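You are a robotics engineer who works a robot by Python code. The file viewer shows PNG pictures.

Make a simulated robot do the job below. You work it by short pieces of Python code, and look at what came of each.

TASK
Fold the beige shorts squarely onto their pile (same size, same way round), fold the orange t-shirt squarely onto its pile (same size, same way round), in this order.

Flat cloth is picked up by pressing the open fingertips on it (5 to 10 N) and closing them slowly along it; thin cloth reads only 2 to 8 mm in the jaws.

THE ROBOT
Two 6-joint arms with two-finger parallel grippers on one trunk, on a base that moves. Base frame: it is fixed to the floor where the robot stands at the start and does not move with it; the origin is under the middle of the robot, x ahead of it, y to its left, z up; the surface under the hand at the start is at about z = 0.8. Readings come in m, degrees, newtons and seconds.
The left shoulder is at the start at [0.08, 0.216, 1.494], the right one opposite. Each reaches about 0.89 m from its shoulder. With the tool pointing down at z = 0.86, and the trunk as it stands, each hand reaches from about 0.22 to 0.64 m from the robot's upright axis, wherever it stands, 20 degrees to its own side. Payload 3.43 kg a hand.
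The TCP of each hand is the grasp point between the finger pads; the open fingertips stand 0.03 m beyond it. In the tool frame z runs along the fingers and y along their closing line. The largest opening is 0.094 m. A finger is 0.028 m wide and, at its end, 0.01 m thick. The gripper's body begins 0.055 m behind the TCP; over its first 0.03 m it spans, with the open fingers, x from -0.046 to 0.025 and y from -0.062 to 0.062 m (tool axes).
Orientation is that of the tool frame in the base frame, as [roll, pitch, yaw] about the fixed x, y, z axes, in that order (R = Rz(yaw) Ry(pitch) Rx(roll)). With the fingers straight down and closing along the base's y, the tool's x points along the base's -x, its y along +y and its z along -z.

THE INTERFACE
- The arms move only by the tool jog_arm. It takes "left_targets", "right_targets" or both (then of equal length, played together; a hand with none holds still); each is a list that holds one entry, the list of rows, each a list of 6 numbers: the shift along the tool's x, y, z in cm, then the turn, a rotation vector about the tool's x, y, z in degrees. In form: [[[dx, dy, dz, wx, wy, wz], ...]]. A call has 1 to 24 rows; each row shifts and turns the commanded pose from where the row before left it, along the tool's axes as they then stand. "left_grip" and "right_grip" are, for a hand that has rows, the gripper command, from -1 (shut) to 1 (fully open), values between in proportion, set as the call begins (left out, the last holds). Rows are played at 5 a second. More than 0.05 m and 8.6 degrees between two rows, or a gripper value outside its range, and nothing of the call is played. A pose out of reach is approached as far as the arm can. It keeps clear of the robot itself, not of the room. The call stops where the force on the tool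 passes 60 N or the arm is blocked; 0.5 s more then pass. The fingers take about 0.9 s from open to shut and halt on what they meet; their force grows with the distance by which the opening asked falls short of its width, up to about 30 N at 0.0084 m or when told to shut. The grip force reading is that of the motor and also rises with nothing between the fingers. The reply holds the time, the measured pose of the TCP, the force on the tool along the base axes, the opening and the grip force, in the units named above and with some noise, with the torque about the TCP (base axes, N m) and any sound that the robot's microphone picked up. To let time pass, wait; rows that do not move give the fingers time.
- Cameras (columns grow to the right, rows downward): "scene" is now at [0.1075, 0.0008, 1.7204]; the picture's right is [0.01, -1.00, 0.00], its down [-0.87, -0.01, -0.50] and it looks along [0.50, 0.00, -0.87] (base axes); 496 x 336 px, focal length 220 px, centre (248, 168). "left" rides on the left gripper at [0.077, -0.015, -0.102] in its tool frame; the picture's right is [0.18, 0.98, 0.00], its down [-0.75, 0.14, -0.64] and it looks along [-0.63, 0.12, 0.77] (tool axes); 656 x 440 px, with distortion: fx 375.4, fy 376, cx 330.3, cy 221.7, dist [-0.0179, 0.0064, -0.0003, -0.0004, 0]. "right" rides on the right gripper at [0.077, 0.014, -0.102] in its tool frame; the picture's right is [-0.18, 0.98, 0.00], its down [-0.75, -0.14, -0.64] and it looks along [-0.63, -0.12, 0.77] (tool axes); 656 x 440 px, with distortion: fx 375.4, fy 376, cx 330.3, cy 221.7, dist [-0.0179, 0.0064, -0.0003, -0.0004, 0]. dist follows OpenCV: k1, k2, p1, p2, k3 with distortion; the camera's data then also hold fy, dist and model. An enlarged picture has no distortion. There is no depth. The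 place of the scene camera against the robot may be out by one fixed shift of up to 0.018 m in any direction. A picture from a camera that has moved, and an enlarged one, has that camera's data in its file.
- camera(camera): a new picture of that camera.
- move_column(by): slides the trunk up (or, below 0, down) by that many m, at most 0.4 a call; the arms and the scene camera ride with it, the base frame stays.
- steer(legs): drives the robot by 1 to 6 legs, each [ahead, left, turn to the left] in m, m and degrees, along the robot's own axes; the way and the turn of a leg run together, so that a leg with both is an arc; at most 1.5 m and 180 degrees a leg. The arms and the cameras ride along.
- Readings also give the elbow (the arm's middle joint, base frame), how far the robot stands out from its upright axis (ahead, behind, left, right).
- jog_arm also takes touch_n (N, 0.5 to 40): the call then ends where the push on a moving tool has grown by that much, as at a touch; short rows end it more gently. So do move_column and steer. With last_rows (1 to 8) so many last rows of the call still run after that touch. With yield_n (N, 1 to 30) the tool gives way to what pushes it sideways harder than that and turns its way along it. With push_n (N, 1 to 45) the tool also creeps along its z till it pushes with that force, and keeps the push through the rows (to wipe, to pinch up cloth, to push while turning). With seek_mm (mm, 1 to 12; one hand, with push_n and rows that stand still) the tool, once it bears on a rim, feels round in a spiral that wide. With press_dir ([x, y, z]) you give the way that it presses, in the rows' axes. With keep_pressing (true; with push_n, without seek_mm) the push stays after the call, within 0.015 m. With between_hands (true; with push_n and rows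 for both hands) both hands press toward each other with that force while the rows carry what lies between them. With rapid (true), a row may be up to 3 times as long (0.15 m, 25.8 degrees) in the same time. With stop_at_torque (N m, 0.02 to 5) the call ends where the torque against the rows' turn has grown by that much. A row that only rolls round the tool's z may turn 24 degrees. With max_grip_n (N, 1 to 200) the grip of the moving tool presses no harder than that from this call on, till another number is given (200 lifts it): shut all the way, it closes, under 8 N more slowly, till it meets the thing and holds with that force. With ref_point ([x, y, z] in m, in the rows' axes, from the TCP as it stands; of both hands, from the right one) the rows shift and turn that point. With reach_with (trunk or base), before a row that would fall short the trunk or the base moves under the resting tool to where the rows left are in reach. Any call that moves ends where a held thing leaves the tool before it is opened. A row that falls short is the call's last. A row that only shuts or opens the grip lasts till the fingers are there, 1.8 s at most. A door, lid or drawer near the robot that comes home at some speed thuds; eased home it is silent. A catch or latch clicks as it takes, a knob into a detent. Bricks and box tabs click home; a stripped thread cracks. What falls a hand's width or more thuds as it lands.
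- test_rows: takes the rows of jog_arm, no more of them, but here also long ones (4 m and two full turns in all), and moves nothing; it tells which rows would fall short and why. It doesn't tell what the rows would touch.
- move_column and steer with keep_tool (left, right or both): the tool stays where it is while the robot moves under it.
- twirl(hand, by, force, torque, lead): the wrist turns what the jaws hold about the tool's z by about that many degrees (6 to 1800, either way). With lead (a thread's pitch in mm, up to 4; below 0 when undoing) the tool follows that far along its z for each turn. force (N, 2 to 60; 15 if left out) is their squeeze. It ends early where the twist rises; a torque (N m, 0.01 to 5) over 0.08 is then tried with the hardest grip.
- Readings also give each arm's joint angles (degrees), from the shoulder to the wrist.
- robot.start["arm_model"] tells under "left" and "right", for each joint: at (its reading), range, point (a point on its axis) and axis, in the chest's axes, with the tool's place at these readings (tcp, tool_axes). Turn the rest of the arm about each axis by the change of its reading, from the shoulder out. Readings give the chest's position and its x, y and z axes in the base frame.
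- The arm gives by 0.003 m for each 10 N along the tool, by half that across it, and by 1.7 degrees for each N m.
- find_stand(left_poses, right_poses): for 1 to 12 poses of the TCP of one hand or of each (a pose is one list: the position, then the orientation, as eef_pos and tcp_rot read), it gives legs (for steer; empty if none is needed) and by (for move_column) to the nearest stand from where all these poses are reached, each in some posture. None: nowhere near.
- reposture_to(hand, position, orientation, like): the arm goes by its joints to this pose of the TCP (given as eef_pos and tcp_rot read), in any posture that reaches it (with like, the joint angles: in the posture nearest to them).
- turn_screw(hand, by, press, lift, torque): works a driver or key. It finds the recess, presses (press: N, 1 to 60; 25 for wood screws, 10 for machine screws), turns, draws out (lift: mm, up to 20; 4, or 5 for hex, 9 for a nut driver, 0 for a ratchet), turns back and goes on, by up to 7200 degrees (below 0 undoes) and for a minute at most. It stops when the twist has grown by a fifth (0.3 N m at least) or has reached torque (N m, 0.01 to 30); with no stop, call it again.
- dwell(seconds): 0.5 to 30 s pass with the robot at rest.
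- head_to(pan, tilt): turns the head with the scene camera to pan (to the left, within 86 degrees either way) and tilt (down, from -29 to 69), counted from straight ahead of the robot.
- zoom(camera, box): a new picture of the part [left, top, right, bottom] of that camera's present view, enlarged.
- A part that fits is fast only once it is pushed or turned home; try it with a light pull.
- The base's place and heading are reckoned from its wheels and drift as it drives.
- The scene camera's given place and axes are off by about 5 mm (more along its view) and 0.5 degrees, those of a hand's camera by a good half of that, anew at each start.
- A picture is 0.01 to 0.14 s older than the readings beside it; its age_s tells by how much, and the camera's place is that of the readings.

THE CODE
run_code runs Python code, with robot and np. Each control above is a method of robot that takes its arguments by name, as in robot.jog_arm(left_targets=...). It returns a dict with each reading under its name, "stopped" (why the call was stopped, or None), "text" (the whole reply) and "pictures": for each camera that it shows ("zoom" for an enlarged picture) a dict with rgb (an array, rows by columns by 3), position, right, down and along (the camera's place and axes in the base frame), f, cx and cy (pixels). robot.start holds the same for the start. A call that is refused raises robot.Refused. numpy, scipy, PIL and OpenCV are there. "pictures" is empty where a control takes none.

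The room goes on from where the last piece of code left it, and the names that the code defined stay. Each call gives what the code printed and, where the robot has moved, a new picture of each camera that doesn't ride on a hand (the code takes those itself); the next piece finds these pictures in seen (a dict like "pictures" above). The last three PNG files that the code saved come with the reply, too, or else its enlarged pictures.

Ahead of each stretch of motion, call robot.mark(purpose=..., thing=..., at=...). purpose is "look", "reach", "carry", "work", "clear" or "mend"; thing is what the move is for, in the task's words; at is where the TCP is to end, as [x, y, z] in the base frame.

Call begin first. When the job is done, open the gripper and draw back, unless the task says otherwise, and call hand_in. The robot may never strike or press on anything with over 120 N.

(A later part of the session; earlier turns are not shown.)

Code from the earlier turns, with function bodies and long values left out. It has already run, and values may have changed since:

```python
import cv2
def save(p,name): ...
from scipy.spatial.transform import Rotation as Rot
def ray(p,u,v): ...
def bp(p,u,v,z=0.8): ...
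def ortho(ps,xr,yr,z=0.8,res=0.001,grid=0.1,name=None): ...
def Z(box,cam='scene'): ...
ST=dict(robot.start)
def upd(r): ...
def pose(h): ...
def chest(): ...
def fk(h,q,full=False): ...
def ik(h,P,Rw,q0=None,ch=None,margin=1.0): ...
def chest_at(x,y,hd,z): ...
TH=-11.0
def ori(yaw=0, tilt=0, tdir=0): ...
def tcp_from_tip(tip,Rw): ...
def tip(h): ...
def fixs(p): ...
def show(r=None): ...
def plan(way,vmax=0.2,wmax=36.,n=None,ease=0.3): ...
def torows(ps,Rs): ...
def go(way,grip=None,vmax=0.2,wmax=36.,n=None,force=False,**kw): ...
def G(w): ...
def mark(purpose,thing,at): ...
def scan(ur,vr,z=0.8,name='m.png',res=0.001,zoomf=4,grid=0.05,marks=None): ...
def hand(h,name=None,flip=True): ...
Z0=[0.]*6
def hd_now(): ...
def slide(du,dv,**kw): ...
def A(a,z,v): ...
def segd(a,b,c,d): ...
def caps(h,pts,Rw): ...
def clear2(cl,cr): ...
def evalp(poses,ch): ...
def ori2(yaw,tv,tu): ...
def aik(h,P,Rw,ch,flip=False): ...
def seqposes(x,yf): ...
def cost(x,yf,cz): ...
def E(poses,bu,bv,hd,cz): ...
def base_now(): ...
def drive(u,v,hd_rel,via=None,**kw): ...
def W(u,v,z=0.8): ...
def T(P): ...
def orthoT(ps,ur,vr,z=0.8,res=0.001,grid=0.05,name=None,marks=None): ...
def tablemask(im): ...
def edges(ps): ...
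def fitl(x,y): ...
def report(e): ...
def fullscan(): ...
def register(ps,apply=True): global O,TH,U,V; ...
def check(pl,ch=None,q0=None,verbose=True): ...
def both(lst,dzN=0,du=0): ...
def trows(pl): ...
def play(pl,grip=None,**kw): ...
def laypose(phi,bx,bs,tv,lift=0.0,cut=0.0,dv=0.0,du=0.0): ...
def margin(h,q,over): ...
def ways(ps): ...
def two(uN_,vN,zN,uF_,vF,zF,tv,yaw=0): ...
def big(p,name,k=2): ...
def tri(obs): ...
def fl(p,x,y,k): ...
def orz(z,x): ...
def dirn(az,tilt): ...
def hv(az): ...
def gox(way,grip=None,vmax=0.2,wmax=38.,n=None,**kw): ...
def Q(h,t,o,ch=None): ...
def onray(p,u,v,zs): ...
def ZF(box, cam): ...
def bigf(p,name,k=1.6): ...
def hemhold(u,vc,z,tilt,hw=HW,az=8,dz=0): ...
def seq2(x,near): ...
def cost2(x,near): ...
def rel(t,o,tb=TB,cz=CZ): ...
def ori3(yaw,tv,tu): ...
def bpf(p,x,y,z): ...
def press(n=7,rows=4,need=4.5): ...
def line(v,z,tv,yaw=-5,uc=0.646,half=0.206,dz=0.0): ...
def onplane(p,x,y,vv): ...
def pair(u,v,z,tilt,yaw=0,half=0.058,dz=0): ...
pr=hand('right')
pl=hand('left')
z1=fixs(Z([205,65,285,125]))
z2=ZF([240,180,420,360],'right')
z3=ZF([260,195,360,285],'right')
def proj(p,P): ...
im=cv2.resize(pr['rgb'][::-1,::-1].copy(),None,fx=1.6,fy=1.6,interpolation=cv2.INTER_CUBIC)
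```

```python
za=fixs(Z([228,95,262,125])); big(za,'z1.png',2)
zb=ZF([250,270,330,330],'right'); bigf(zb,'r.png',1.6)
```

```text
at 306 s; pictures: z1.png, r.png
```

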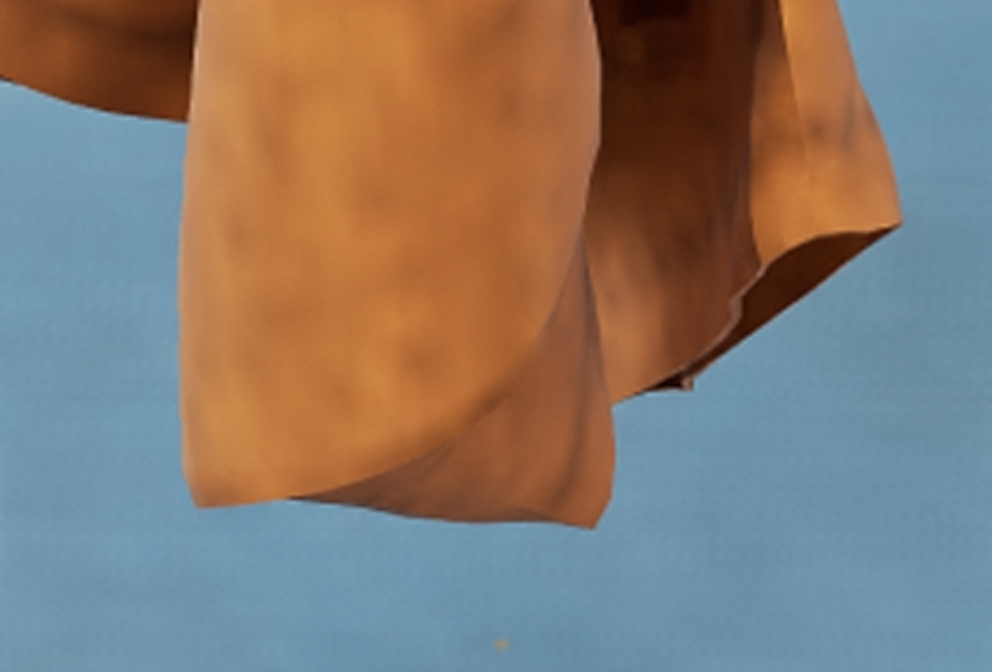

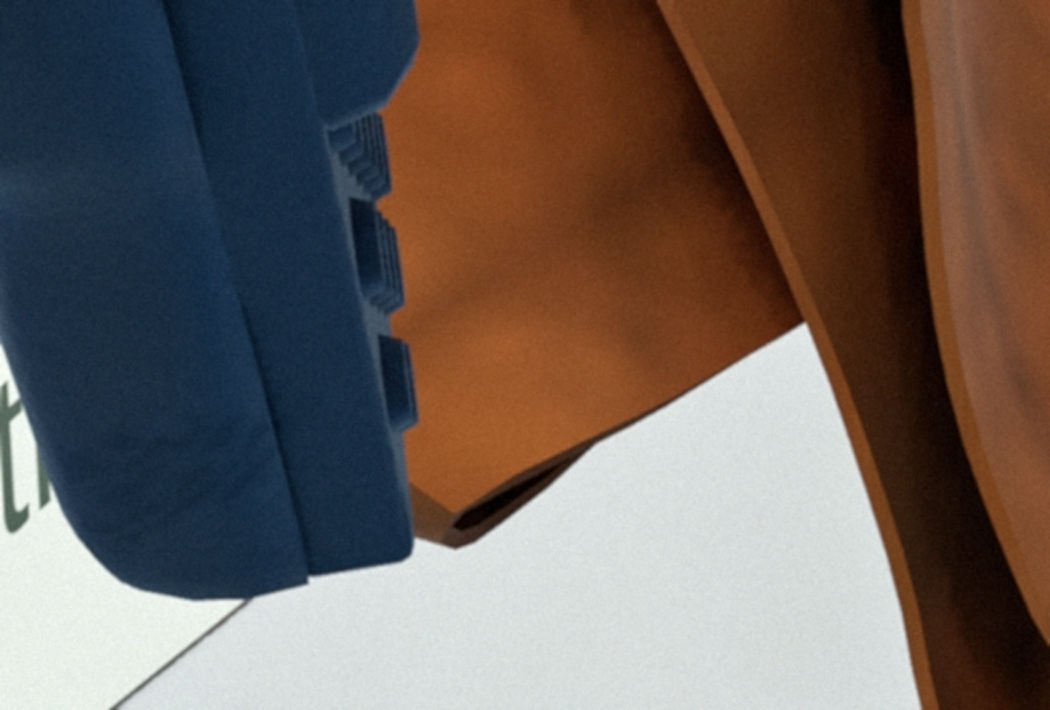

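```python
C,res=tri([(za,596/2,528/2),fl(zb,455,540,1.6)]); print(T(C).round(4),res,np.linalg.norm(C-tip('left')))
def curve3(pa,ptsa,pb,ptsb):
    out=[]
    for a in ptsa:
        best=None
        for i in range(len(ptsb)-1):
            for t in np.linspace(-0.0,1.0,41):
                b=np.array(ptsb[i][1:])*(1-t)+np.array(ptsb[i+1][1:])*t
                P,r=tri([a,(ptsb[i][0],b[0],b[1])])
                if best is None or r[0]<best[0]: best=(r[0],P)
        out.append(best[1]); print(T(best[1]).round(4),best[0])
    return out
print('hem'); hem=curve3(za,[(za,610/2,490/2),(za,614/2,450/2),(za,611/2,408/2)],zb,[fl(zb,455,540,1.6),fl(zb,805,322,1.6),fl(zb,1100,140,1.6)])
print('side'); side=curve3(za,[(za,530/2,520/2),(za,450/2,520/2),(za,380/2,511/2),(za,300/2,498/2)],z2,[fl(z2,345,533,1.6),fl(z2,190,465,1.6),fl(z2,120,410,1.6),fl(z2,0,325,1.6)])
```

```text
[0.6608 0.0972 1.0726] [0.0005, 0.0005] 0.29680586072112475
hem
[0.6649 0.0956 1.0752] 0.0002
[0.6698 0.0949 1.0782] 0.0
[0.6748 0.0951 1.0814] 0.0001
side
[0.6522 0.1068 1.0834] 0.0001
[0.6421 0.1177 1.0946] 0.0001
[0.6286 0.1267 1.1112] 0.0
[0.616  0.1363 1.1273] 0.0
at 306 s; pictures: none, as the robot has not moved
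```

```python
Ct=T(C); d2=T(hem[2])-Ct; d2/=np.linalg.norm(d2); d1=T(side[1])-Ct; d1-=d2*(d1@d2); d1/=np.linalg.norm(d1); nn=np.cross(d1,d2); print(d1,d2,nn)
def cg(phi,side=1,back=0.0,a=0.024,b=0.015,off=0.003):
    p=np.radians(phi); z=np.cos(p)*d2+np.sin(p)*d1; x=side*(np.cos(p)*d1-np.sin(p)*d2)
    t=Ct+a*d2+b*d1+off*nn-back*z
    return W(*t),orz(z,x)
for side_ in (1,-1):
    for phi in (0,15,30,45):
        print(side_,phi,Q('right',*cg(phi,side_)),Q('right',*cg(phi,side_,0.07)))
print('later holds (camera right = pads -y up)')
b=W(0.09,0.086); ch2=chest_at(b[0],b[1],TH,1.49)
for sgn in (-1,1):
  for az in (20,35,50):
    print(sgn,az,[Q('right',W(u,v-0.152,z),orz(dirn(az,t),hv(az+90*sgn)),ch2)[:2] for u,v,z,t in [(0.95,0.03,1.31,58),(0.79,0.125,1.16,54),(0.425,0.11,0.824,40)]])
```

```text
[-0.37586606  0.56647235  0.73337152] [ 0.84035993 -0.12516454  0.52737939] [ 0.39053795  0.81452005 -0.42899557]
1 0 ([-39.0, 11.0, 76.0, -132.0, -56.0, -90.0], 31.5, 1.02) ([-45.0, 6.0, 76.0, -132.0, -64.0, -91.0], 21.8, 1.02)
1 15 ([-33.0, 14.0, 65.0, -157.0, -62.0, -70.0], 7.2, 1.03) ([-36.0, 10.0, 61.0, -156.0, -70.0, -70.0], 8.2, 1.02)
1 30 ([-26.0, 21.0, 49.0, -176.0, -76.0, -56.0], -12.1, 1.05) ([-27.0, 20.0, 38.0, -176.0, -88.0, -55.0], -11.9, 1.04)
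1 45 ([-20.0, 39.0, 12.0, 169.0, -104.0, -51.0], -7.5, 1.11) ([-18.0, 34.0, 12.0, 168.0, -109.0, -51.0], -28.3, 1.09)
-1 0 ([-39.0, 11.0, 76.0, -132.0, -56.0, 90.0], 31.5, 1.02) ([-45.0, 6.0, 76.0, -132.0, -64.0, 89.0], 21.8, 1.02)
-1 15 ([-33.0, 14.0, 65.0, -157.0, -62.0, 110.0], 7.2, 1.03) ([-36.0, 10.0, 61.0, -156.0, -70.0, 110.0], 8.2, 1.02)
-1 30 ([-26.0, 21.0, 49.0, -176.0, -76.0, 124.0], -12.1, 1.05) ([-27.0, 20.0, 38.0, -176.0, -88.0, 125.0], -11.9, 1.04)
-1 45 ([-20.0, 39.0, 12.0, 169.0, -104.0, 129.0], -7.5, 1.11) ([-18.0, 34.0, 12.0, 168.0, -109.0, 129.0], -28.3, 1.09)
later holds (camera right = pads -y up)
-1 20 [([6.0, 52.0, 70.0, 23.0, -69.0, -113.0], 46.2), ([-5.0, 19.0, 103.0, 13.0, -70.0, -104.0], 44.1), ([-18.0, -32.0, 99.0, 3.0, -27.0, -95.0], 34.3)]
-1 35 [([10.0, 57.0, 59.0, 39.0, -72.0, -131.0], 39.0), ([1.0, 22.0, 98.0, 29.0, -74.0, -122.0], 40.5), ([-0.0, -30.0, 98.0, 35.0, -39.0, -147.0], 25.2)]
-1 50 [([13.0, 69.0, 35.0, 51.0, -75.0, -153.0], 15.3), ([5.0, 28.0, 90.0, 42.0, -82.0, -137.0], 33.4), ([10.0, -26.0, 96.0, 42.0, -56.0, -170.0], 1.7)]
1 20 [([6.0, 52.0, 70.0, 23.0, -69.0, 67.0], 46.2), ([-5.0, 19.0, 103.0, 13.0, -70.0, 76.0], 44.1), ([-18.0, -32.0, 99.0, 3.0, -27.0, 85.0], 34.3)]
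1 35 [([10.0, 57.0, 59.0, 39.0, -72.0, 49.0], 39.0), ([1.0, 22.0, 98.0, 29.0, -74.0, 58.0], 40.5), ([-0.0, -30.0, 98.0, 35.0, -39.0, 33.0], 36.1)]
1 50 [([13.0, 69.0, 35.0, 51.0, -75.0, 27.0], 15.3), ([5.0, 28.0, 90.0, 42.0, -82.0, 43.0], 33.4), ([10.0, -26.0, 96.0, 42.0, -56.0, 10.0], 40.1)]
at 306 s; pictures: none, as the robot has not moved
```

```python
L0=tip('left').copy(); RL0=pose('left')[1]
def turned(psi,Lnew):
    Rz=Rot.from_euler('z',psi,degrees=True)
    return lambda p: (Lnew+Rz.apply(p[0]-L0), Rz*p[1])
for psi in (30,45,60):
    for Lt in [(0.70,0.16,1.36),(0.68,0.20,1.38),(0.66,0.16,1.38)]:
        f=turned(psi,W(*Lt)); lp=f((L0,RL0))
        print(psi,Lt,'L',Q('left',*lp)[:2],'R',Q('right',*f(cg(12,1)))[:2],Q('right',*f(cg(12,1,0.07)))[:2],T(f(cg(12,1))[0]).round(3))
```

```text
30 (0.7, 0.16, 1.36) L ([-32.0, 38.0, 124.0, -47.0, -88.0, -77.0], 23.0) R ([-20.0, 15.0, 65.0, 169.0, -53.0, -21.0], -5.4) ([-18.0, 9.0, 64.0, 169.0, -60.0, -21.0], -4.9) [0.707 0.1   1.095]
30 (0.68, 0.2, 1.38) L ([-28.0, 39.0, 131.0, -44.0, -93.0, -83.0], 15.9) R ([-26.0, 13.0, 71.0, 174.0, -48.0, -28.0], -10.5) ([-25.0, 6.0, 71.0, 174.0, -55.0, -28.0], -10.3) [0.687 0.14  1.115]
30 (0.66, 0.16, 1.38) L ([-35.0, 39.0, 130.0, -51.0, -93.0, -82.0], 16.8) R ([-21.0, 7.0, 79.0, 170.0, -47.0, -22.0], -6.2) ([-20.0, 1.0, 78.0, 170.0, -54.0, -22.0], -5.9) [0.667 0.1   1.115]
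45 (0.7, 0.16, 1.36) L ([-36.0, 42.0, 113.0, -66.0, -90.0, -67.0], 25.2) R ([-14.0, 21.0, 55.0, 154.0, -63.0, 0.0], 10.2) ([-10.0, 16.0, 53.0, 153.0, -70.0, 0.0], 11.4) [0.722 0.104 1.095]
45 (0.68, 0.2, 1.38) L ([-33.0, 42.0, 121.0, -63.0, -92.0, -75.0], 22.7) R ([-20.0, 18.0, 63.0, 156.0, -56.0, -3.0], 7.6) ([-16.0, 12.0, 63.0, 156.0, -63.0, -3.0], 8.5) [0.702 0.144 1.115]
45 (0.66, 0.16, 1.38) L ([-39.0, 42.0, 119.0, -69.0, -94.0, -73.0], 21.4) R ([-15.0, 13.0, 71.0, 153.0, -55.0, 3.0], 11.5) ([-11.0, 7.0, 70.0, 152.0, -63.0, 3.0], 12.2) [0.682 0.104 1.115]
60 (0.7, 0.16, 1.36) L ([-38.0, 47.0, 100.0, -80.0, -95.0, -57.0], 19.8) R ([-11.0, 34.0, 35.0, 144.0, -79.0, 11.0], 14.5) ([-6.0, 33.0, 25.0, 142.0, -89.0, 9.0], 5.0) [0.736 0.112 1.095]
60 (0.68, 0.2, 1.38) L ([-36.0, 46.0, 109.0, -79.0, -96.0, -65.0], 19.4) R ([-16.0, 28.0, 49.0, 146.0, -69.0, 12.0], 18.5) ([-11.0, 24.0, 46.0, 144.0, -77.0, 12.0], 19.7) [0.716 0.152 1.115]
60 (0.66, 0.16, 1.38) L ([-41.0, 47.0, 106.0, -83.0, -98.0, -63.0], 17.3) R ([-12.0, 21.0, 59.0, 143.0, -69.0, 18.0], 21.4) ([-6.0, 18.0, 55.0, 142.0, -78.0, 18.0], 22.4) [0.696 0.112 1.115]
at 306 s; pictures: none, as the robot has not moved
```

```python
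f=turned(50,W(0.67,0.17,1.385)); lp=f((L0,RL0)); pg=f(cg(12,1,0.065)); print(T(pg[0]),Q('left',*lp),Q('right',*pg))
pl_=plan({'left':[lp],'right':[pg]},0.15,40); print(check(pl_), trows(pl_)[:400])
ps,Rs=pl_['right']
for p_,R_ in list(zip(ps,Rs))[::4]: print(T(p_+R_.apply([0,0,0.03])).round(3),T(p_+R_.apply([0.09,0,-0.10])).round(3))
```

```text
[0.66597511 0.07935256 1.07666529] ([-38.0, 45.0, 115.0, -73.0, -94.0, -70.0], 21.0, 1.14) ([-11.0, 12.0, 65.0, 148.0, -66.0, 8.0], 15.7, 1.03)
left n 20 err 0.0000@9 elb z 1.10 body z 1.313 qmin [-38.  35. 115. -73. -94. -90.] qmax [-14.  45. 134.  -1. -89. -70.] dq 4.0
right n 20 err 0.0000@19 elb z 1.01 body z 0.915 qmin [-11.  -6.  64.  84. -78. -78.] qmax [ 16.  13. 106. 148. -66.   8.] dq 6.0
arm clearance 0.155@20
True every row is in reach
[ 0.59  -0.031  1.02 ] [ 0.509 -0.136  0.935]
[ 0.604 -0.012  1.03 ] [ 0.511 -0.103  0.94 ]
[0.62  0.012 1.042] [ 0.511 -0.064  0.957]
[0.636 0.036 1.055] [ 0.512 -0.032  0.985]
[0.653 0.06  1.067] [ 0.52  -0.01   1.018]
[0.666 0.079 1.077] [0.532 0.002 1.044]
at 306 s; pictures: scene
```

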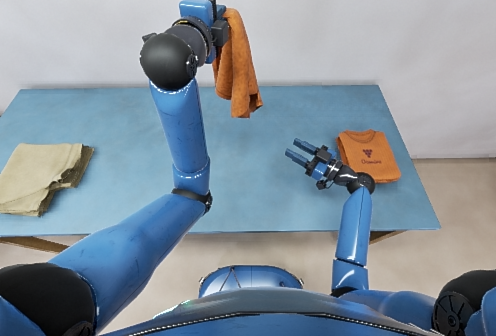

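```python
mark('mend','orange t-shirt',tcp_from_tip(*f(cg(12,1))))
play(pl_,{'right':G(0.034)}); show()
import time; time.sleep(1.0)
pr=hand('right'); big(pr,'r.png',1.6)
z1=fixs(Z([205,75,295,140])); big(z1,'z1.png',2)
Cp=f((C,RL0))[0]; print(T(Cp),np.array(proj(pr,Cp))*1.6,np.array(proj(z1,Cp))*2)
```

```text
left tip [0.6702 0.1693 1.385 ] rot [100.0, -0.2, 116.3] F [-1.0, 1.9, -0.1] open 0.0065 g 15.0 q [-38.4, 44.7, 0.0, 115.0, -72.5, -94.2, -70.6]
right tip [0.6669 0.0792 1.0767] rot [32.7, -37.4, 174.2] F [2.6, -2.3, -1.2] open 0.034 g 0.1 q [-10.8, 12.6, 0.0, 64.5, 148.4, -66.1, 8.2]
base uv [0.0712 0.0926] -10.1 chest z 1.3722 t 310.3 stopped None
[0.69327235 0.0990663  1.09773614] [539.52933873 220.08385054] [484.09105108 311.31977392]
at 311 s; pictures: scene, r.png, z1.png
```

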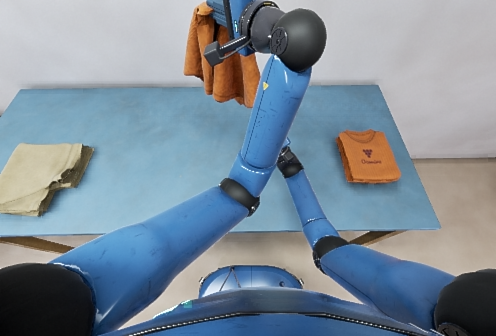

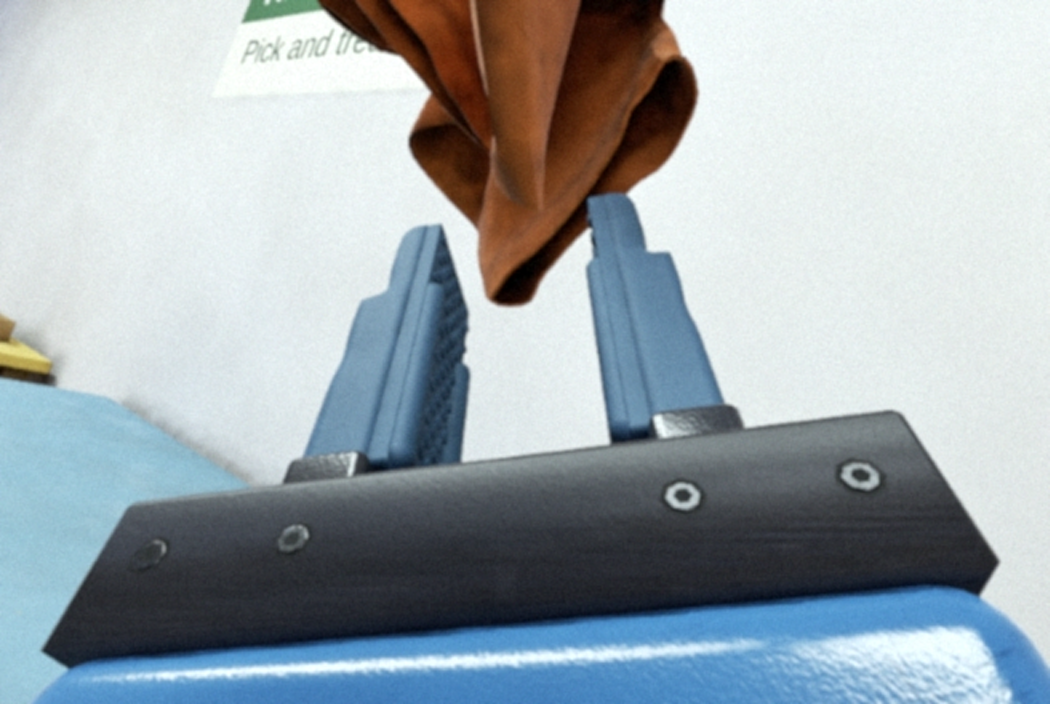

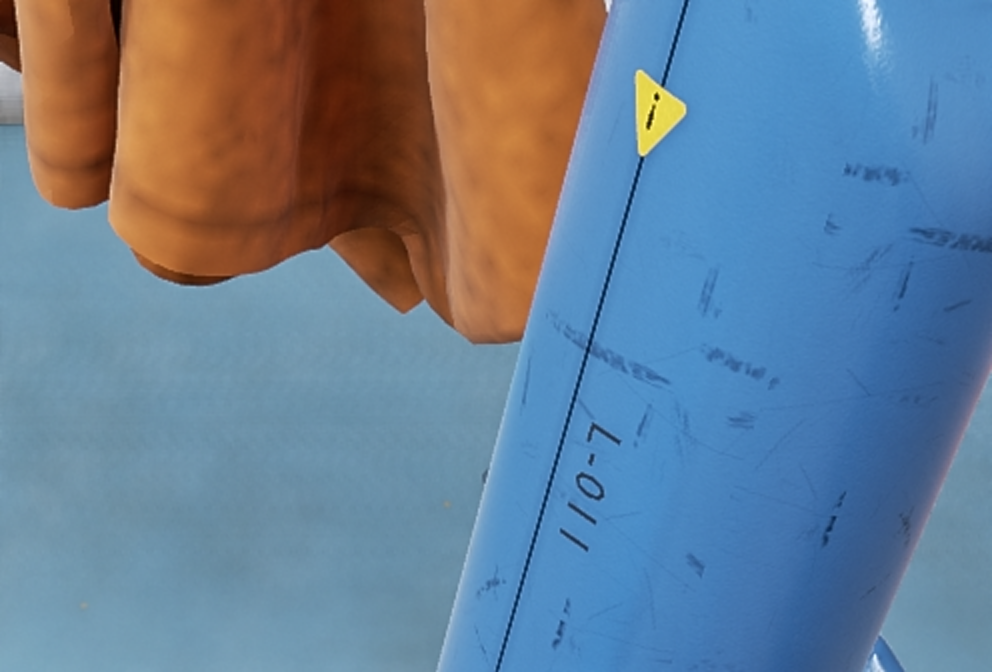

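```python
zb=Z([270,20,410,170],'right')
im=cv2.resize(zb['rgb'],None,fx=1.6,fy=1.6,interpolation=cv2.INTER_CUBIC)
g=f(cg(12,1)); Rg=g[1]
def drawpads(im,p,g,w,k=1.6):
    for sy,col in((1,(255,0,0)),(-1,(0,255,0))):
        pts=[g[0]+g[1].apply([a,sy*w/2,b]) for a,b in[(-0.014,-0.03),(-0.014,0),(0.014,0),(0.014,-0.03)]]
        cv2.polylines(im,[np.int32([np.array(proj(p,q))*k for q in pts])],False,col,1)
drawpads(im,zb,g,0.034)
for P in [C]+hem+side:
    a=np.array(proj(zb,f((P,RL0))[0]))*1.6; cv2.circle(im,(int(a[0]),int(a[1])),3,(255,255,0),-1)
save(im,'r.png')
```

```text
at 311 s; pictures: r.png
```

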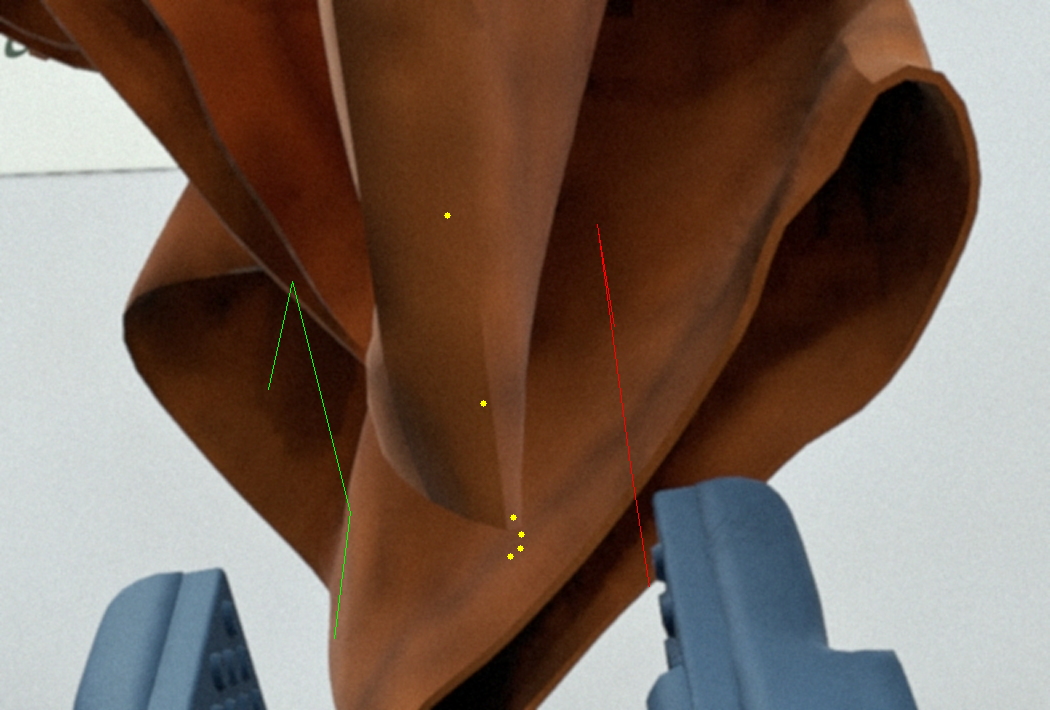

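```python
g=f(cg(12,1,a=0.024,b=0.016,off=0.004))
gox({'right':[g]},vmax=0.08)
pr=hand('right'); big(pr,'r.png',1.6)
r=upd(robot.jog_arm(right_targets=[[Z0]*3],right_grip=-1)); show()
pr=hand('right'); big(pr,'r2.png',1.6)
```

```text
right n 6 err 0.0000@0 elb z 1.03 body z 0.965 qmin [-15.  13.  64. 148. -66.   8.] qmax [-11.  17.  66. 149. -59.   8.] dq 2.0
arm clearance 0.128@6
left tip [0.6705 0.1694 1.3849] rot [100.0, -0.2, 116.3] F [-1.0, 1.9, -0.1] open 0.0065 g 14.8 q [-38.4, 44.7, 0.0, 115.0, -72.4, -94.2, -70.6]
right tip [0.6962 0.1179 1.1204] rot [32.9, -37.3, 174.1] F [1.7, -2.1, -1.2] open 0.0057 g 29.8 q [-15.0, 17.1, 0.0, 66.4, 149.1, -58.6, 7.9]
base uv [0.0712 0.0926] -10.1 chest z 1.3722 t 314.2 stopped None
at 315 s; pictures: scene, r.png, r2.png
```

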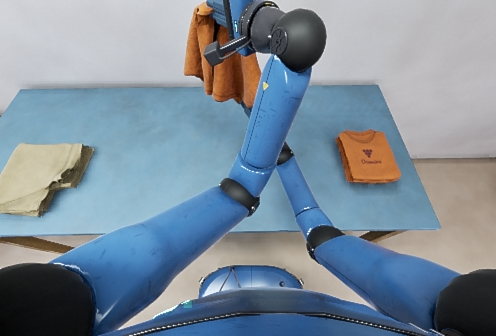

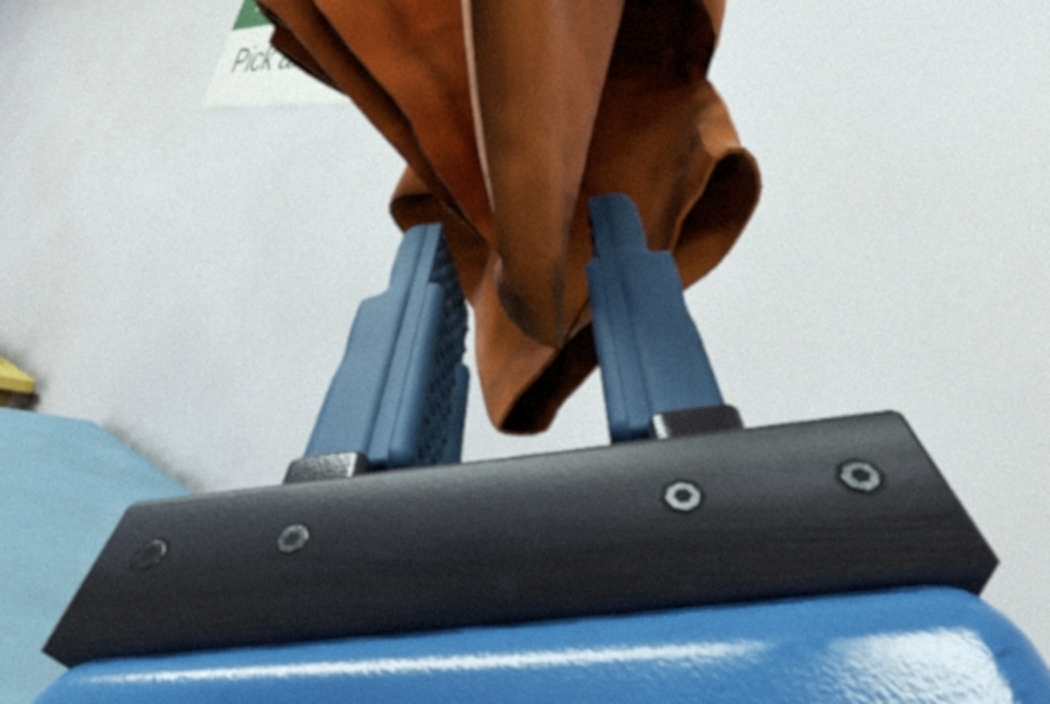

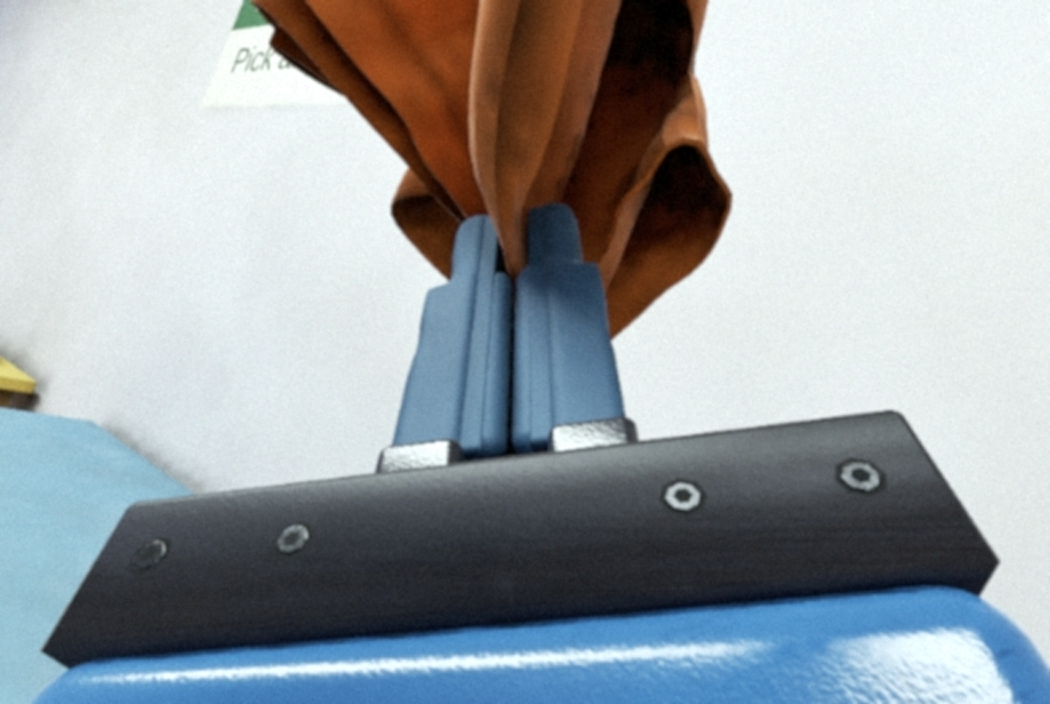

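```python
p_pre=dict(pr); 
for k_ in ('position',): p_pre[k_]=zb[k_]
def intool(h,P): return pose(h)[1].inv().apply(P-tip(h))
for a,b in [((510,303),(522,432)),((690,65),(745,152)),((410,142),(391,208)),((538,207),(556,346)),((482,240),(472,300))]:
    P,r_=tri([(p_pre,a[0]/1.6,a[1]/1.6),(pr,b[0]/1.6,b[1]/1.6)]); print(T(P).round(3),intool('right',P).round(3),r_)
zc=Z([250,60,470,240],'right'); big(zc,'r.png',1.6)
pl=hand('left'); big(pl,'l.png',1.6)
z1=fixs(Z([215,85,285,135])); big(z1,'z1.png',2)
```

```text
[0.727 0.124 1.077] [-0.051 -0.012 -0.011] [0.0012, 0.0012]
[0.71  0.075 1.16 ] [0.015 0.058 0.009] [0.0014, 0.0014]
[0.725 0.209 1.14 ] [-0.015 -0.056  0.079] [0.0001, 0.0001]
[0.687 0.096 1.099] [-0.005  0.005 -0.031] [0.0003, 0.0003]
[0.824 0.238 1.13 ] [-0.101 -0.047  0.136] [0.0022, 0.0022]
at 321 s; pictures: r.png, l.png, z1.png
```

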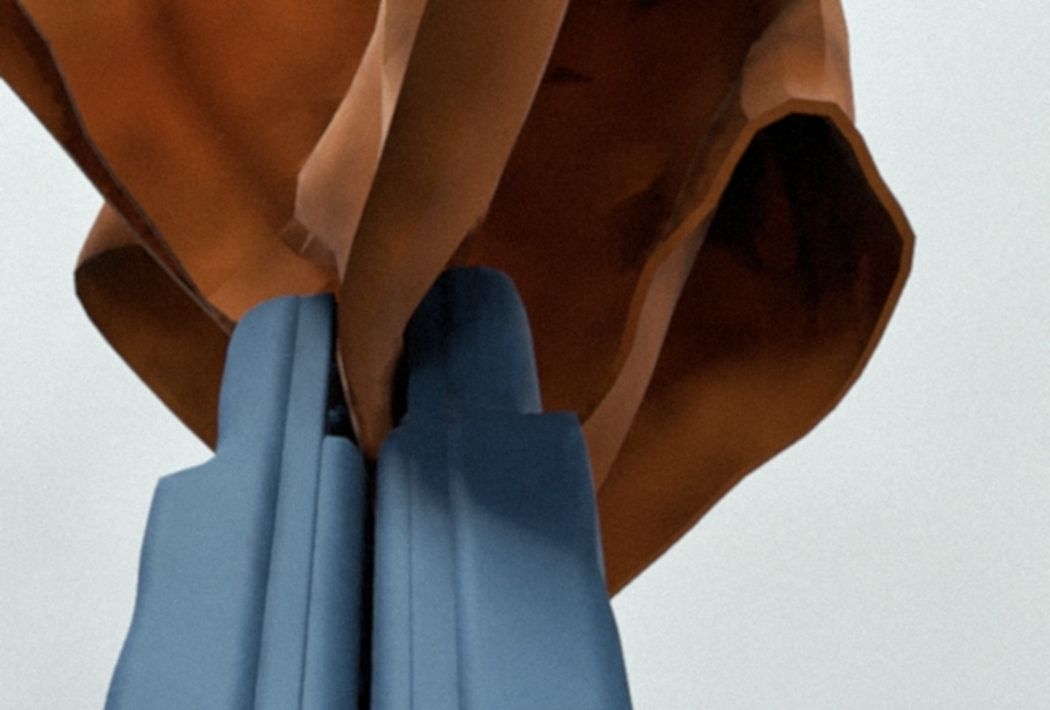

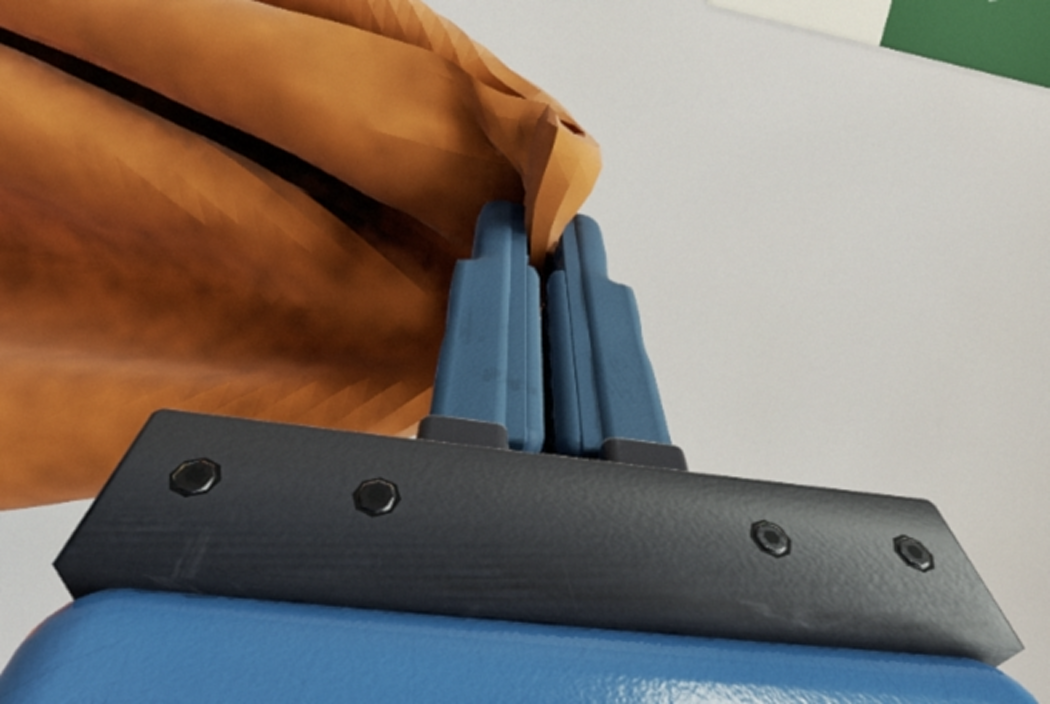

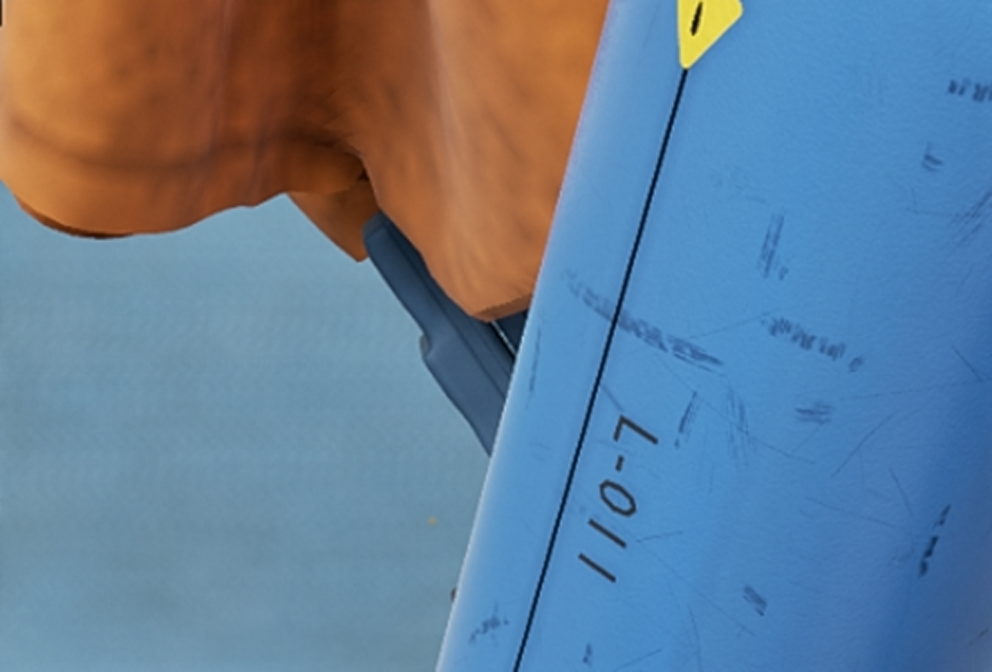

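```python
r=robot.camera(camera='right'); print(r['text'][:1500]); print([k for k in r])
```

```text
taken
['stopped', 'text', 'taken', 'pictures']
at 324 s; pictures: none, as the robot has not moved
```

```python
la=(W(0.71,0.19,1.385),orz(dirn(0,80),hv(90)))
ra=(W(0.635,0.025,1.19),orz(dirn(45,112),np.array([0.25,-0.25,0.93])))
print(Q('left',*la),Q('right',*ra),np.linalg.norm(la[0]-ra[0]))
pl_=plan({'left':[la],'right':[ra]},0.12,36); ok=check(pl_); t=trows(pl_); print(ok,t[:300])
```

```text
([-19.0, 40.0, 131.0, -20.0, -92.0, -87.0], 15.8, 1.12) ([-0.0, -1.0, 114.0, 97.0, -42.0, 124.0], 32.8, 1.01) 0.2662235902394828
left n 10 err 0.0000@10 elb z 1.12 body z 1.338 qmin [-38.  40. 115. -72. -94. -87.] qmax [-19.  45. 131. -20. -92. -70.] dq 7.0
right n 10 err 0.0000@4 elb z 1.01 body z 1.009 qmin [-15.  -1.  66.  98. -59.   8.] qmax [ -0.  17. 114. 149. -38. 123.] dq 16.0
arm clearance 0.128@0
True every row is in reach
at 328 s; pictures: scene
```

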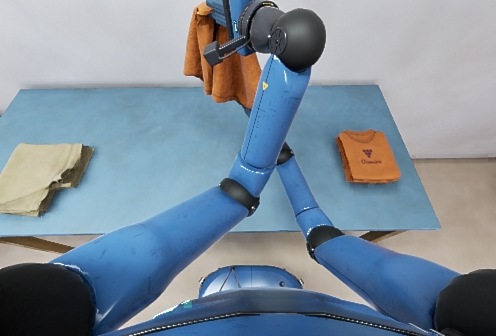

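```python
la=(W(0.72,0.20,1.365),orz(dirn(0,80),hv(90)))
ra=(W(0.635,0.02,1.20),orz(dirn(42,105),np.array([-0.6,0.68,0.35])))
print(Q('left',*la),Q('right',*ra),np.linalg.norm(la[0]-ra[0]))
mark('mend','orange t-shirt',tcp_from_tip(*ra))
gox({'left':[la],'right':[ra]},vmax=0.12,wmax=34); show()
pr=hand('right'); big(pr,'r.png',1.6)
z1=fixs(Z([180,10,340,150])); big(z1,'z1.png',2)
```

```text
([-17.0, 37.0, 131.0, -18.0, -88.0, -86.0], 16.5, 1.1) ([0.0, -1.0, 121.0, 79.0, -43.0, 49.0], 25.6, 1.01) 0.2585536694769579
left n 9 err 0.0000@9 elb z 1.10 body z 1.319 qmin [-38.  37. 115. -72. -94. -86.] qmax [-17.  45. 130. -18. -88. -70.] dq 8.0
right n 9 err 0.0000@8 elb z 1.01 body z 1.009 qmin [-15.  -1.  66.  79. -59.   8.] qmax [  0.  17. 121. 149. -40.  49.] dq 11.0
arm clearance 0.128@0
STOPPED stopped in row 9 (right hand): the force on the tool passed its limit at 99 N (the readings are from after the stop); the commanded pose is now the measured one
left tip [0.7156 0.1964 1.3667] rot [100.1, -0.2, 84.2] F [-2.1, 1.5, 0.6] open 0.0065 g 15.2 q [-19.1, 37.2, 0.0, 130.3, -23.1, -88.6, -85.2]
right tip [0.6394 0.027  1.1931] rot [71.4, -22.7, 131.8] F [1.8, -1.5, -3.9] open 0.0055 g 29.5 q [-0.7, -0.4, 0.0, 118.1, 84.8, -41.7, 46.5]
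base uv [0.0712 0.0926] -10.1 chest z 1.3722 t 331.9 stopped stopped in row 9 (right hand): the force on the tool passed its limit at 99 N (the readings are from after the stop); the commanded pose is now the measured one
at 334 s; hardest force stop 99 N; pictures: scene, r.png, z1.png
```

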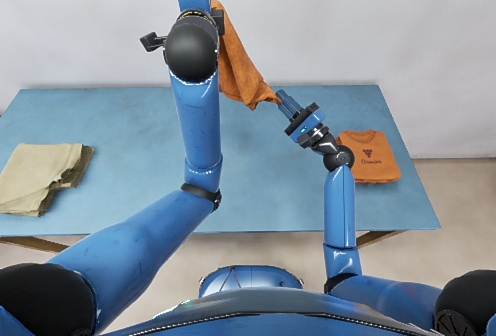

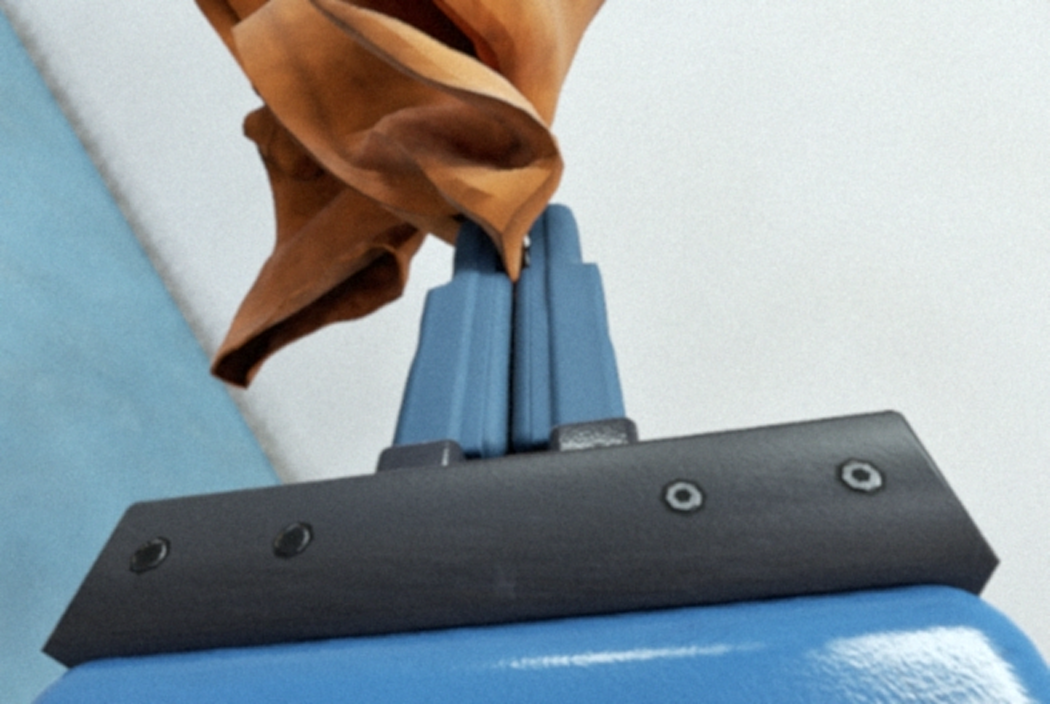

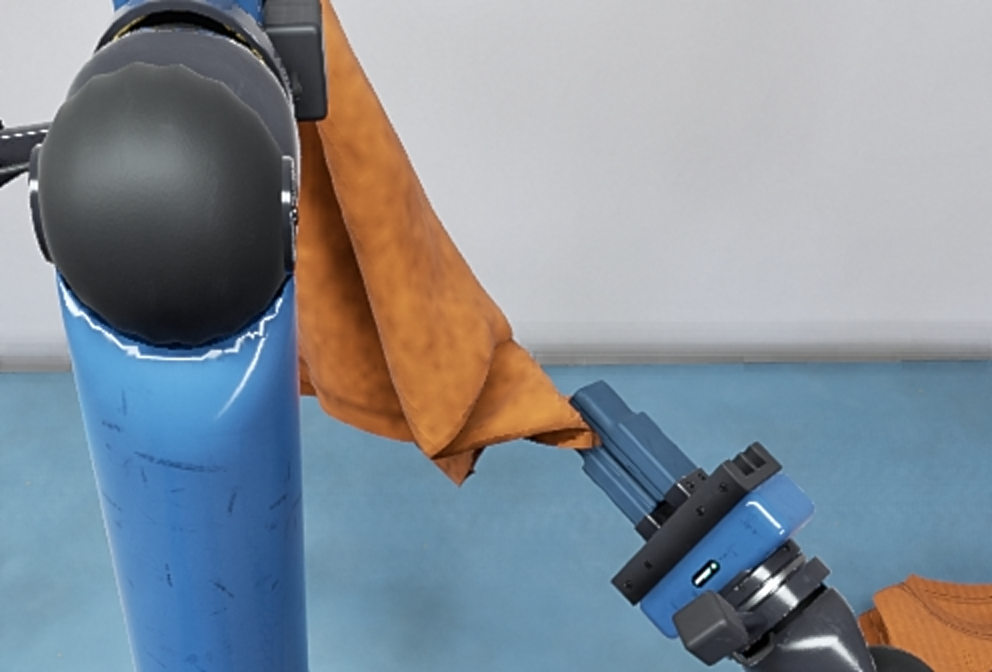

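```python
print(ST.get('text'))
pl=hand('left'); big(pl,'l.png',1.6)
zc=Z([200,40,420,240],'right'); big(zc,'r.png',1.6)
ps_=robot.camera(camera='scene')['pictures']['scene']; big(ps_,'z1.png',2)
```

```text
clock: 331.9
left_eef_pos: [0.7242, 0.0891, 1.372]
left_tcp_rot: [100.1, -0.2, 84.2]
left_ft_force: [-2.1, 1.5, 0.6]
left_torque: [0.12, 0.35, -0.12]
left_opening: 0.0065
left_gripper_force: 15.2
left_joint angles: [-19.1, 37.2, 0.0, 130.3, -23.1, -88.6, -85.2]
left_elbow: [0.432, 0.162, 1.106]
right_eef_pos: [0.6287, -0.0859, 1.1843]
right_tcp_rot: [71.4, -22.7, 131.8]
right_ft_force: [1.8, -1.5, -3.9]
right_torque: [-0.14, -0.15, 0.62]
right_opening: 0.0055
right_gripper_force: 29.5
right_joint angles: [-0.7, -0.4, 0.0, 118.1, 84.8, -41.7, 46.5]
right_elbow: [0.173, -0.147, 1.01]
left joints allow a turn about the tool's z of: [80.0, -250.0]
right joints allow a turn about the tool's z of: [120.0, -220.0]
trunk travel left (down, up): [-0.704, 0.136]
robot x, y, heading: [0.1009, 0.082, -10.1]
stands out: [0.65, 0.34, 0.38, 0.36]
chest position: [0.0982, 0.0842, 1.3722]
chest axes: [[0.9842, -0.1769, -0.0003], [0.1769, 0.9842, 0.0009], [0.0001, -0.0009, 1.0]]
head pan, tilt: [0.5, 60.2]
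stops so far: 1, the hardest at 99 N
stopped in row 9 (right hand): the force on the tool passed its limit at 99 N (the readings are from after the stop); the commanded pose is now the measured one
at 339 s; pictures: l.png, r.png, z1.png
```

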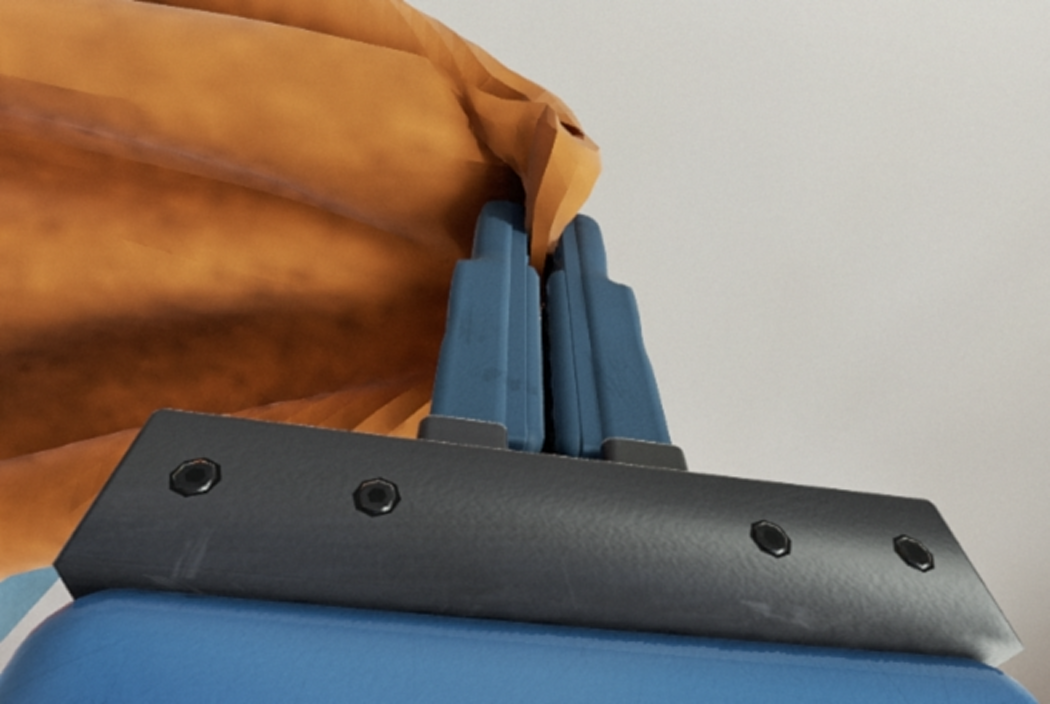

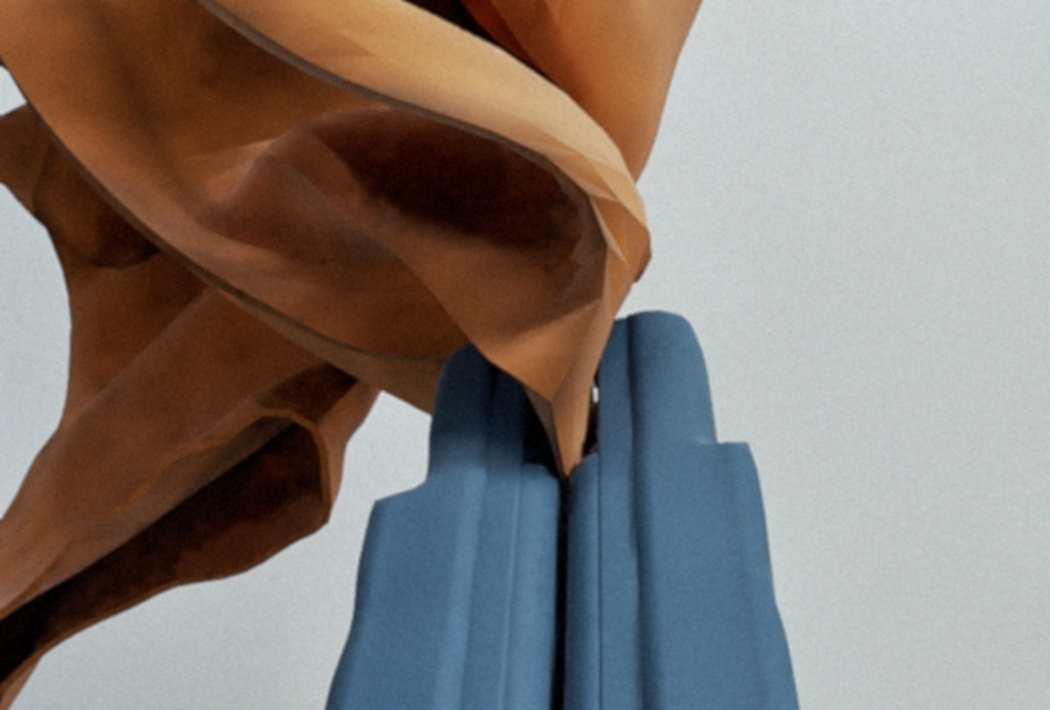

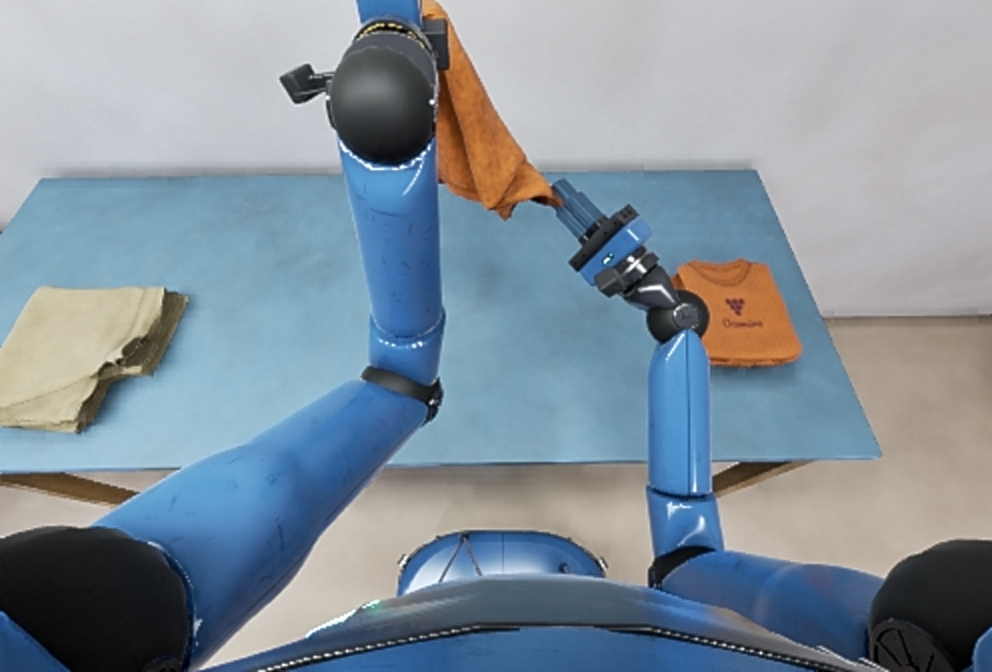

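```python
mark('mend','orange t-shirt',W(0.67,0.02,1.46))
r=upd(robot.move_column(by=0.118)); show()
la=(W(0.71,0.17,1.385),orz(dirn(-15,68),hv(75)))
ra=(W(0.675,0.03,1.45),orz(dirn(42,78),np.array([-0.45,0.5,-0.75])))
lm=(W(0.715,0.18,1.44),orz(dirn(-6,75),hv(84)))
rm=(W(0.655,0.035,1.38),orz(dirn(42,92),np.array([-0.65,0.72,-0.2])))
print(Q('left',*la),Q('right',*ra),np.linalg.norm(la[0]-ra[0]))
pl_=plan({'left':[lm,la],'right':[rm,ra]},0.08,26); ok=check(pl_); t=trows(pl_); print(ok,t[:300])
print(np.linalg.norm((pl_['left'][0]+pl_['left'][1].apply([0,0,0.03]))-(pl_['right'][0]+pl_['right'][1].apply([0,0,0.03])),axis=1).round(3))
```

```text
left tip [0.7154 0.1974 1.4836] rot [100.1, -0.1, 84.2] F [-1.8, 1.8, 0.1] open 0.0065 g 14.9 q [-19.1, 37.1, 0.0, 130.3, -23.1, -88.5, -85.1]
right tip [0.6392 0.0281 1.3107] rot [71.6, -22.4, 131.7] F [3.3, -0.7, -3.9] open 0.006 g 30.1 q [-0.7, -0.4, 0.0, 118.1, 84.7, -41.8, 46.3]
base uv [0.0712 0.0926] -10.1 chest z 1.4899 t 341.6 stopped None
([-12.0, 29.0, 130.0, 1.0, -91.0, -91.0], 17.0, 1.19) ([-1.0, 33.0, 129.0, 41.0, -89.0, 31.0], 18.0, 1.21) 0.15827191791344414
left n 17 err 0.0000@7 elb z 1.19 body z 1.359 qmin [-19.  29. 130. -23. -91. -91.] qmax [-12.  37. 131.   1. -88. -85.] dq 2.0
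right n 17 err 0.0000@10 elb z 1.13 body z 1.214 qmin [ -1.  -0. 118.  41. -89.  31.] qmax [ -0.  33. 130.  85. -42.  51.] dq 5.0
arm clearance 0.105@15
True every row is in reach
[0.254 0.25  0.238 0.226 0.214 0.202 0.191 0.181 0.172 0.164 0.157 0.152
 0.149 0.148 0.149 0.152 0.156 0.158]
at 344 s; pictures: scene
```

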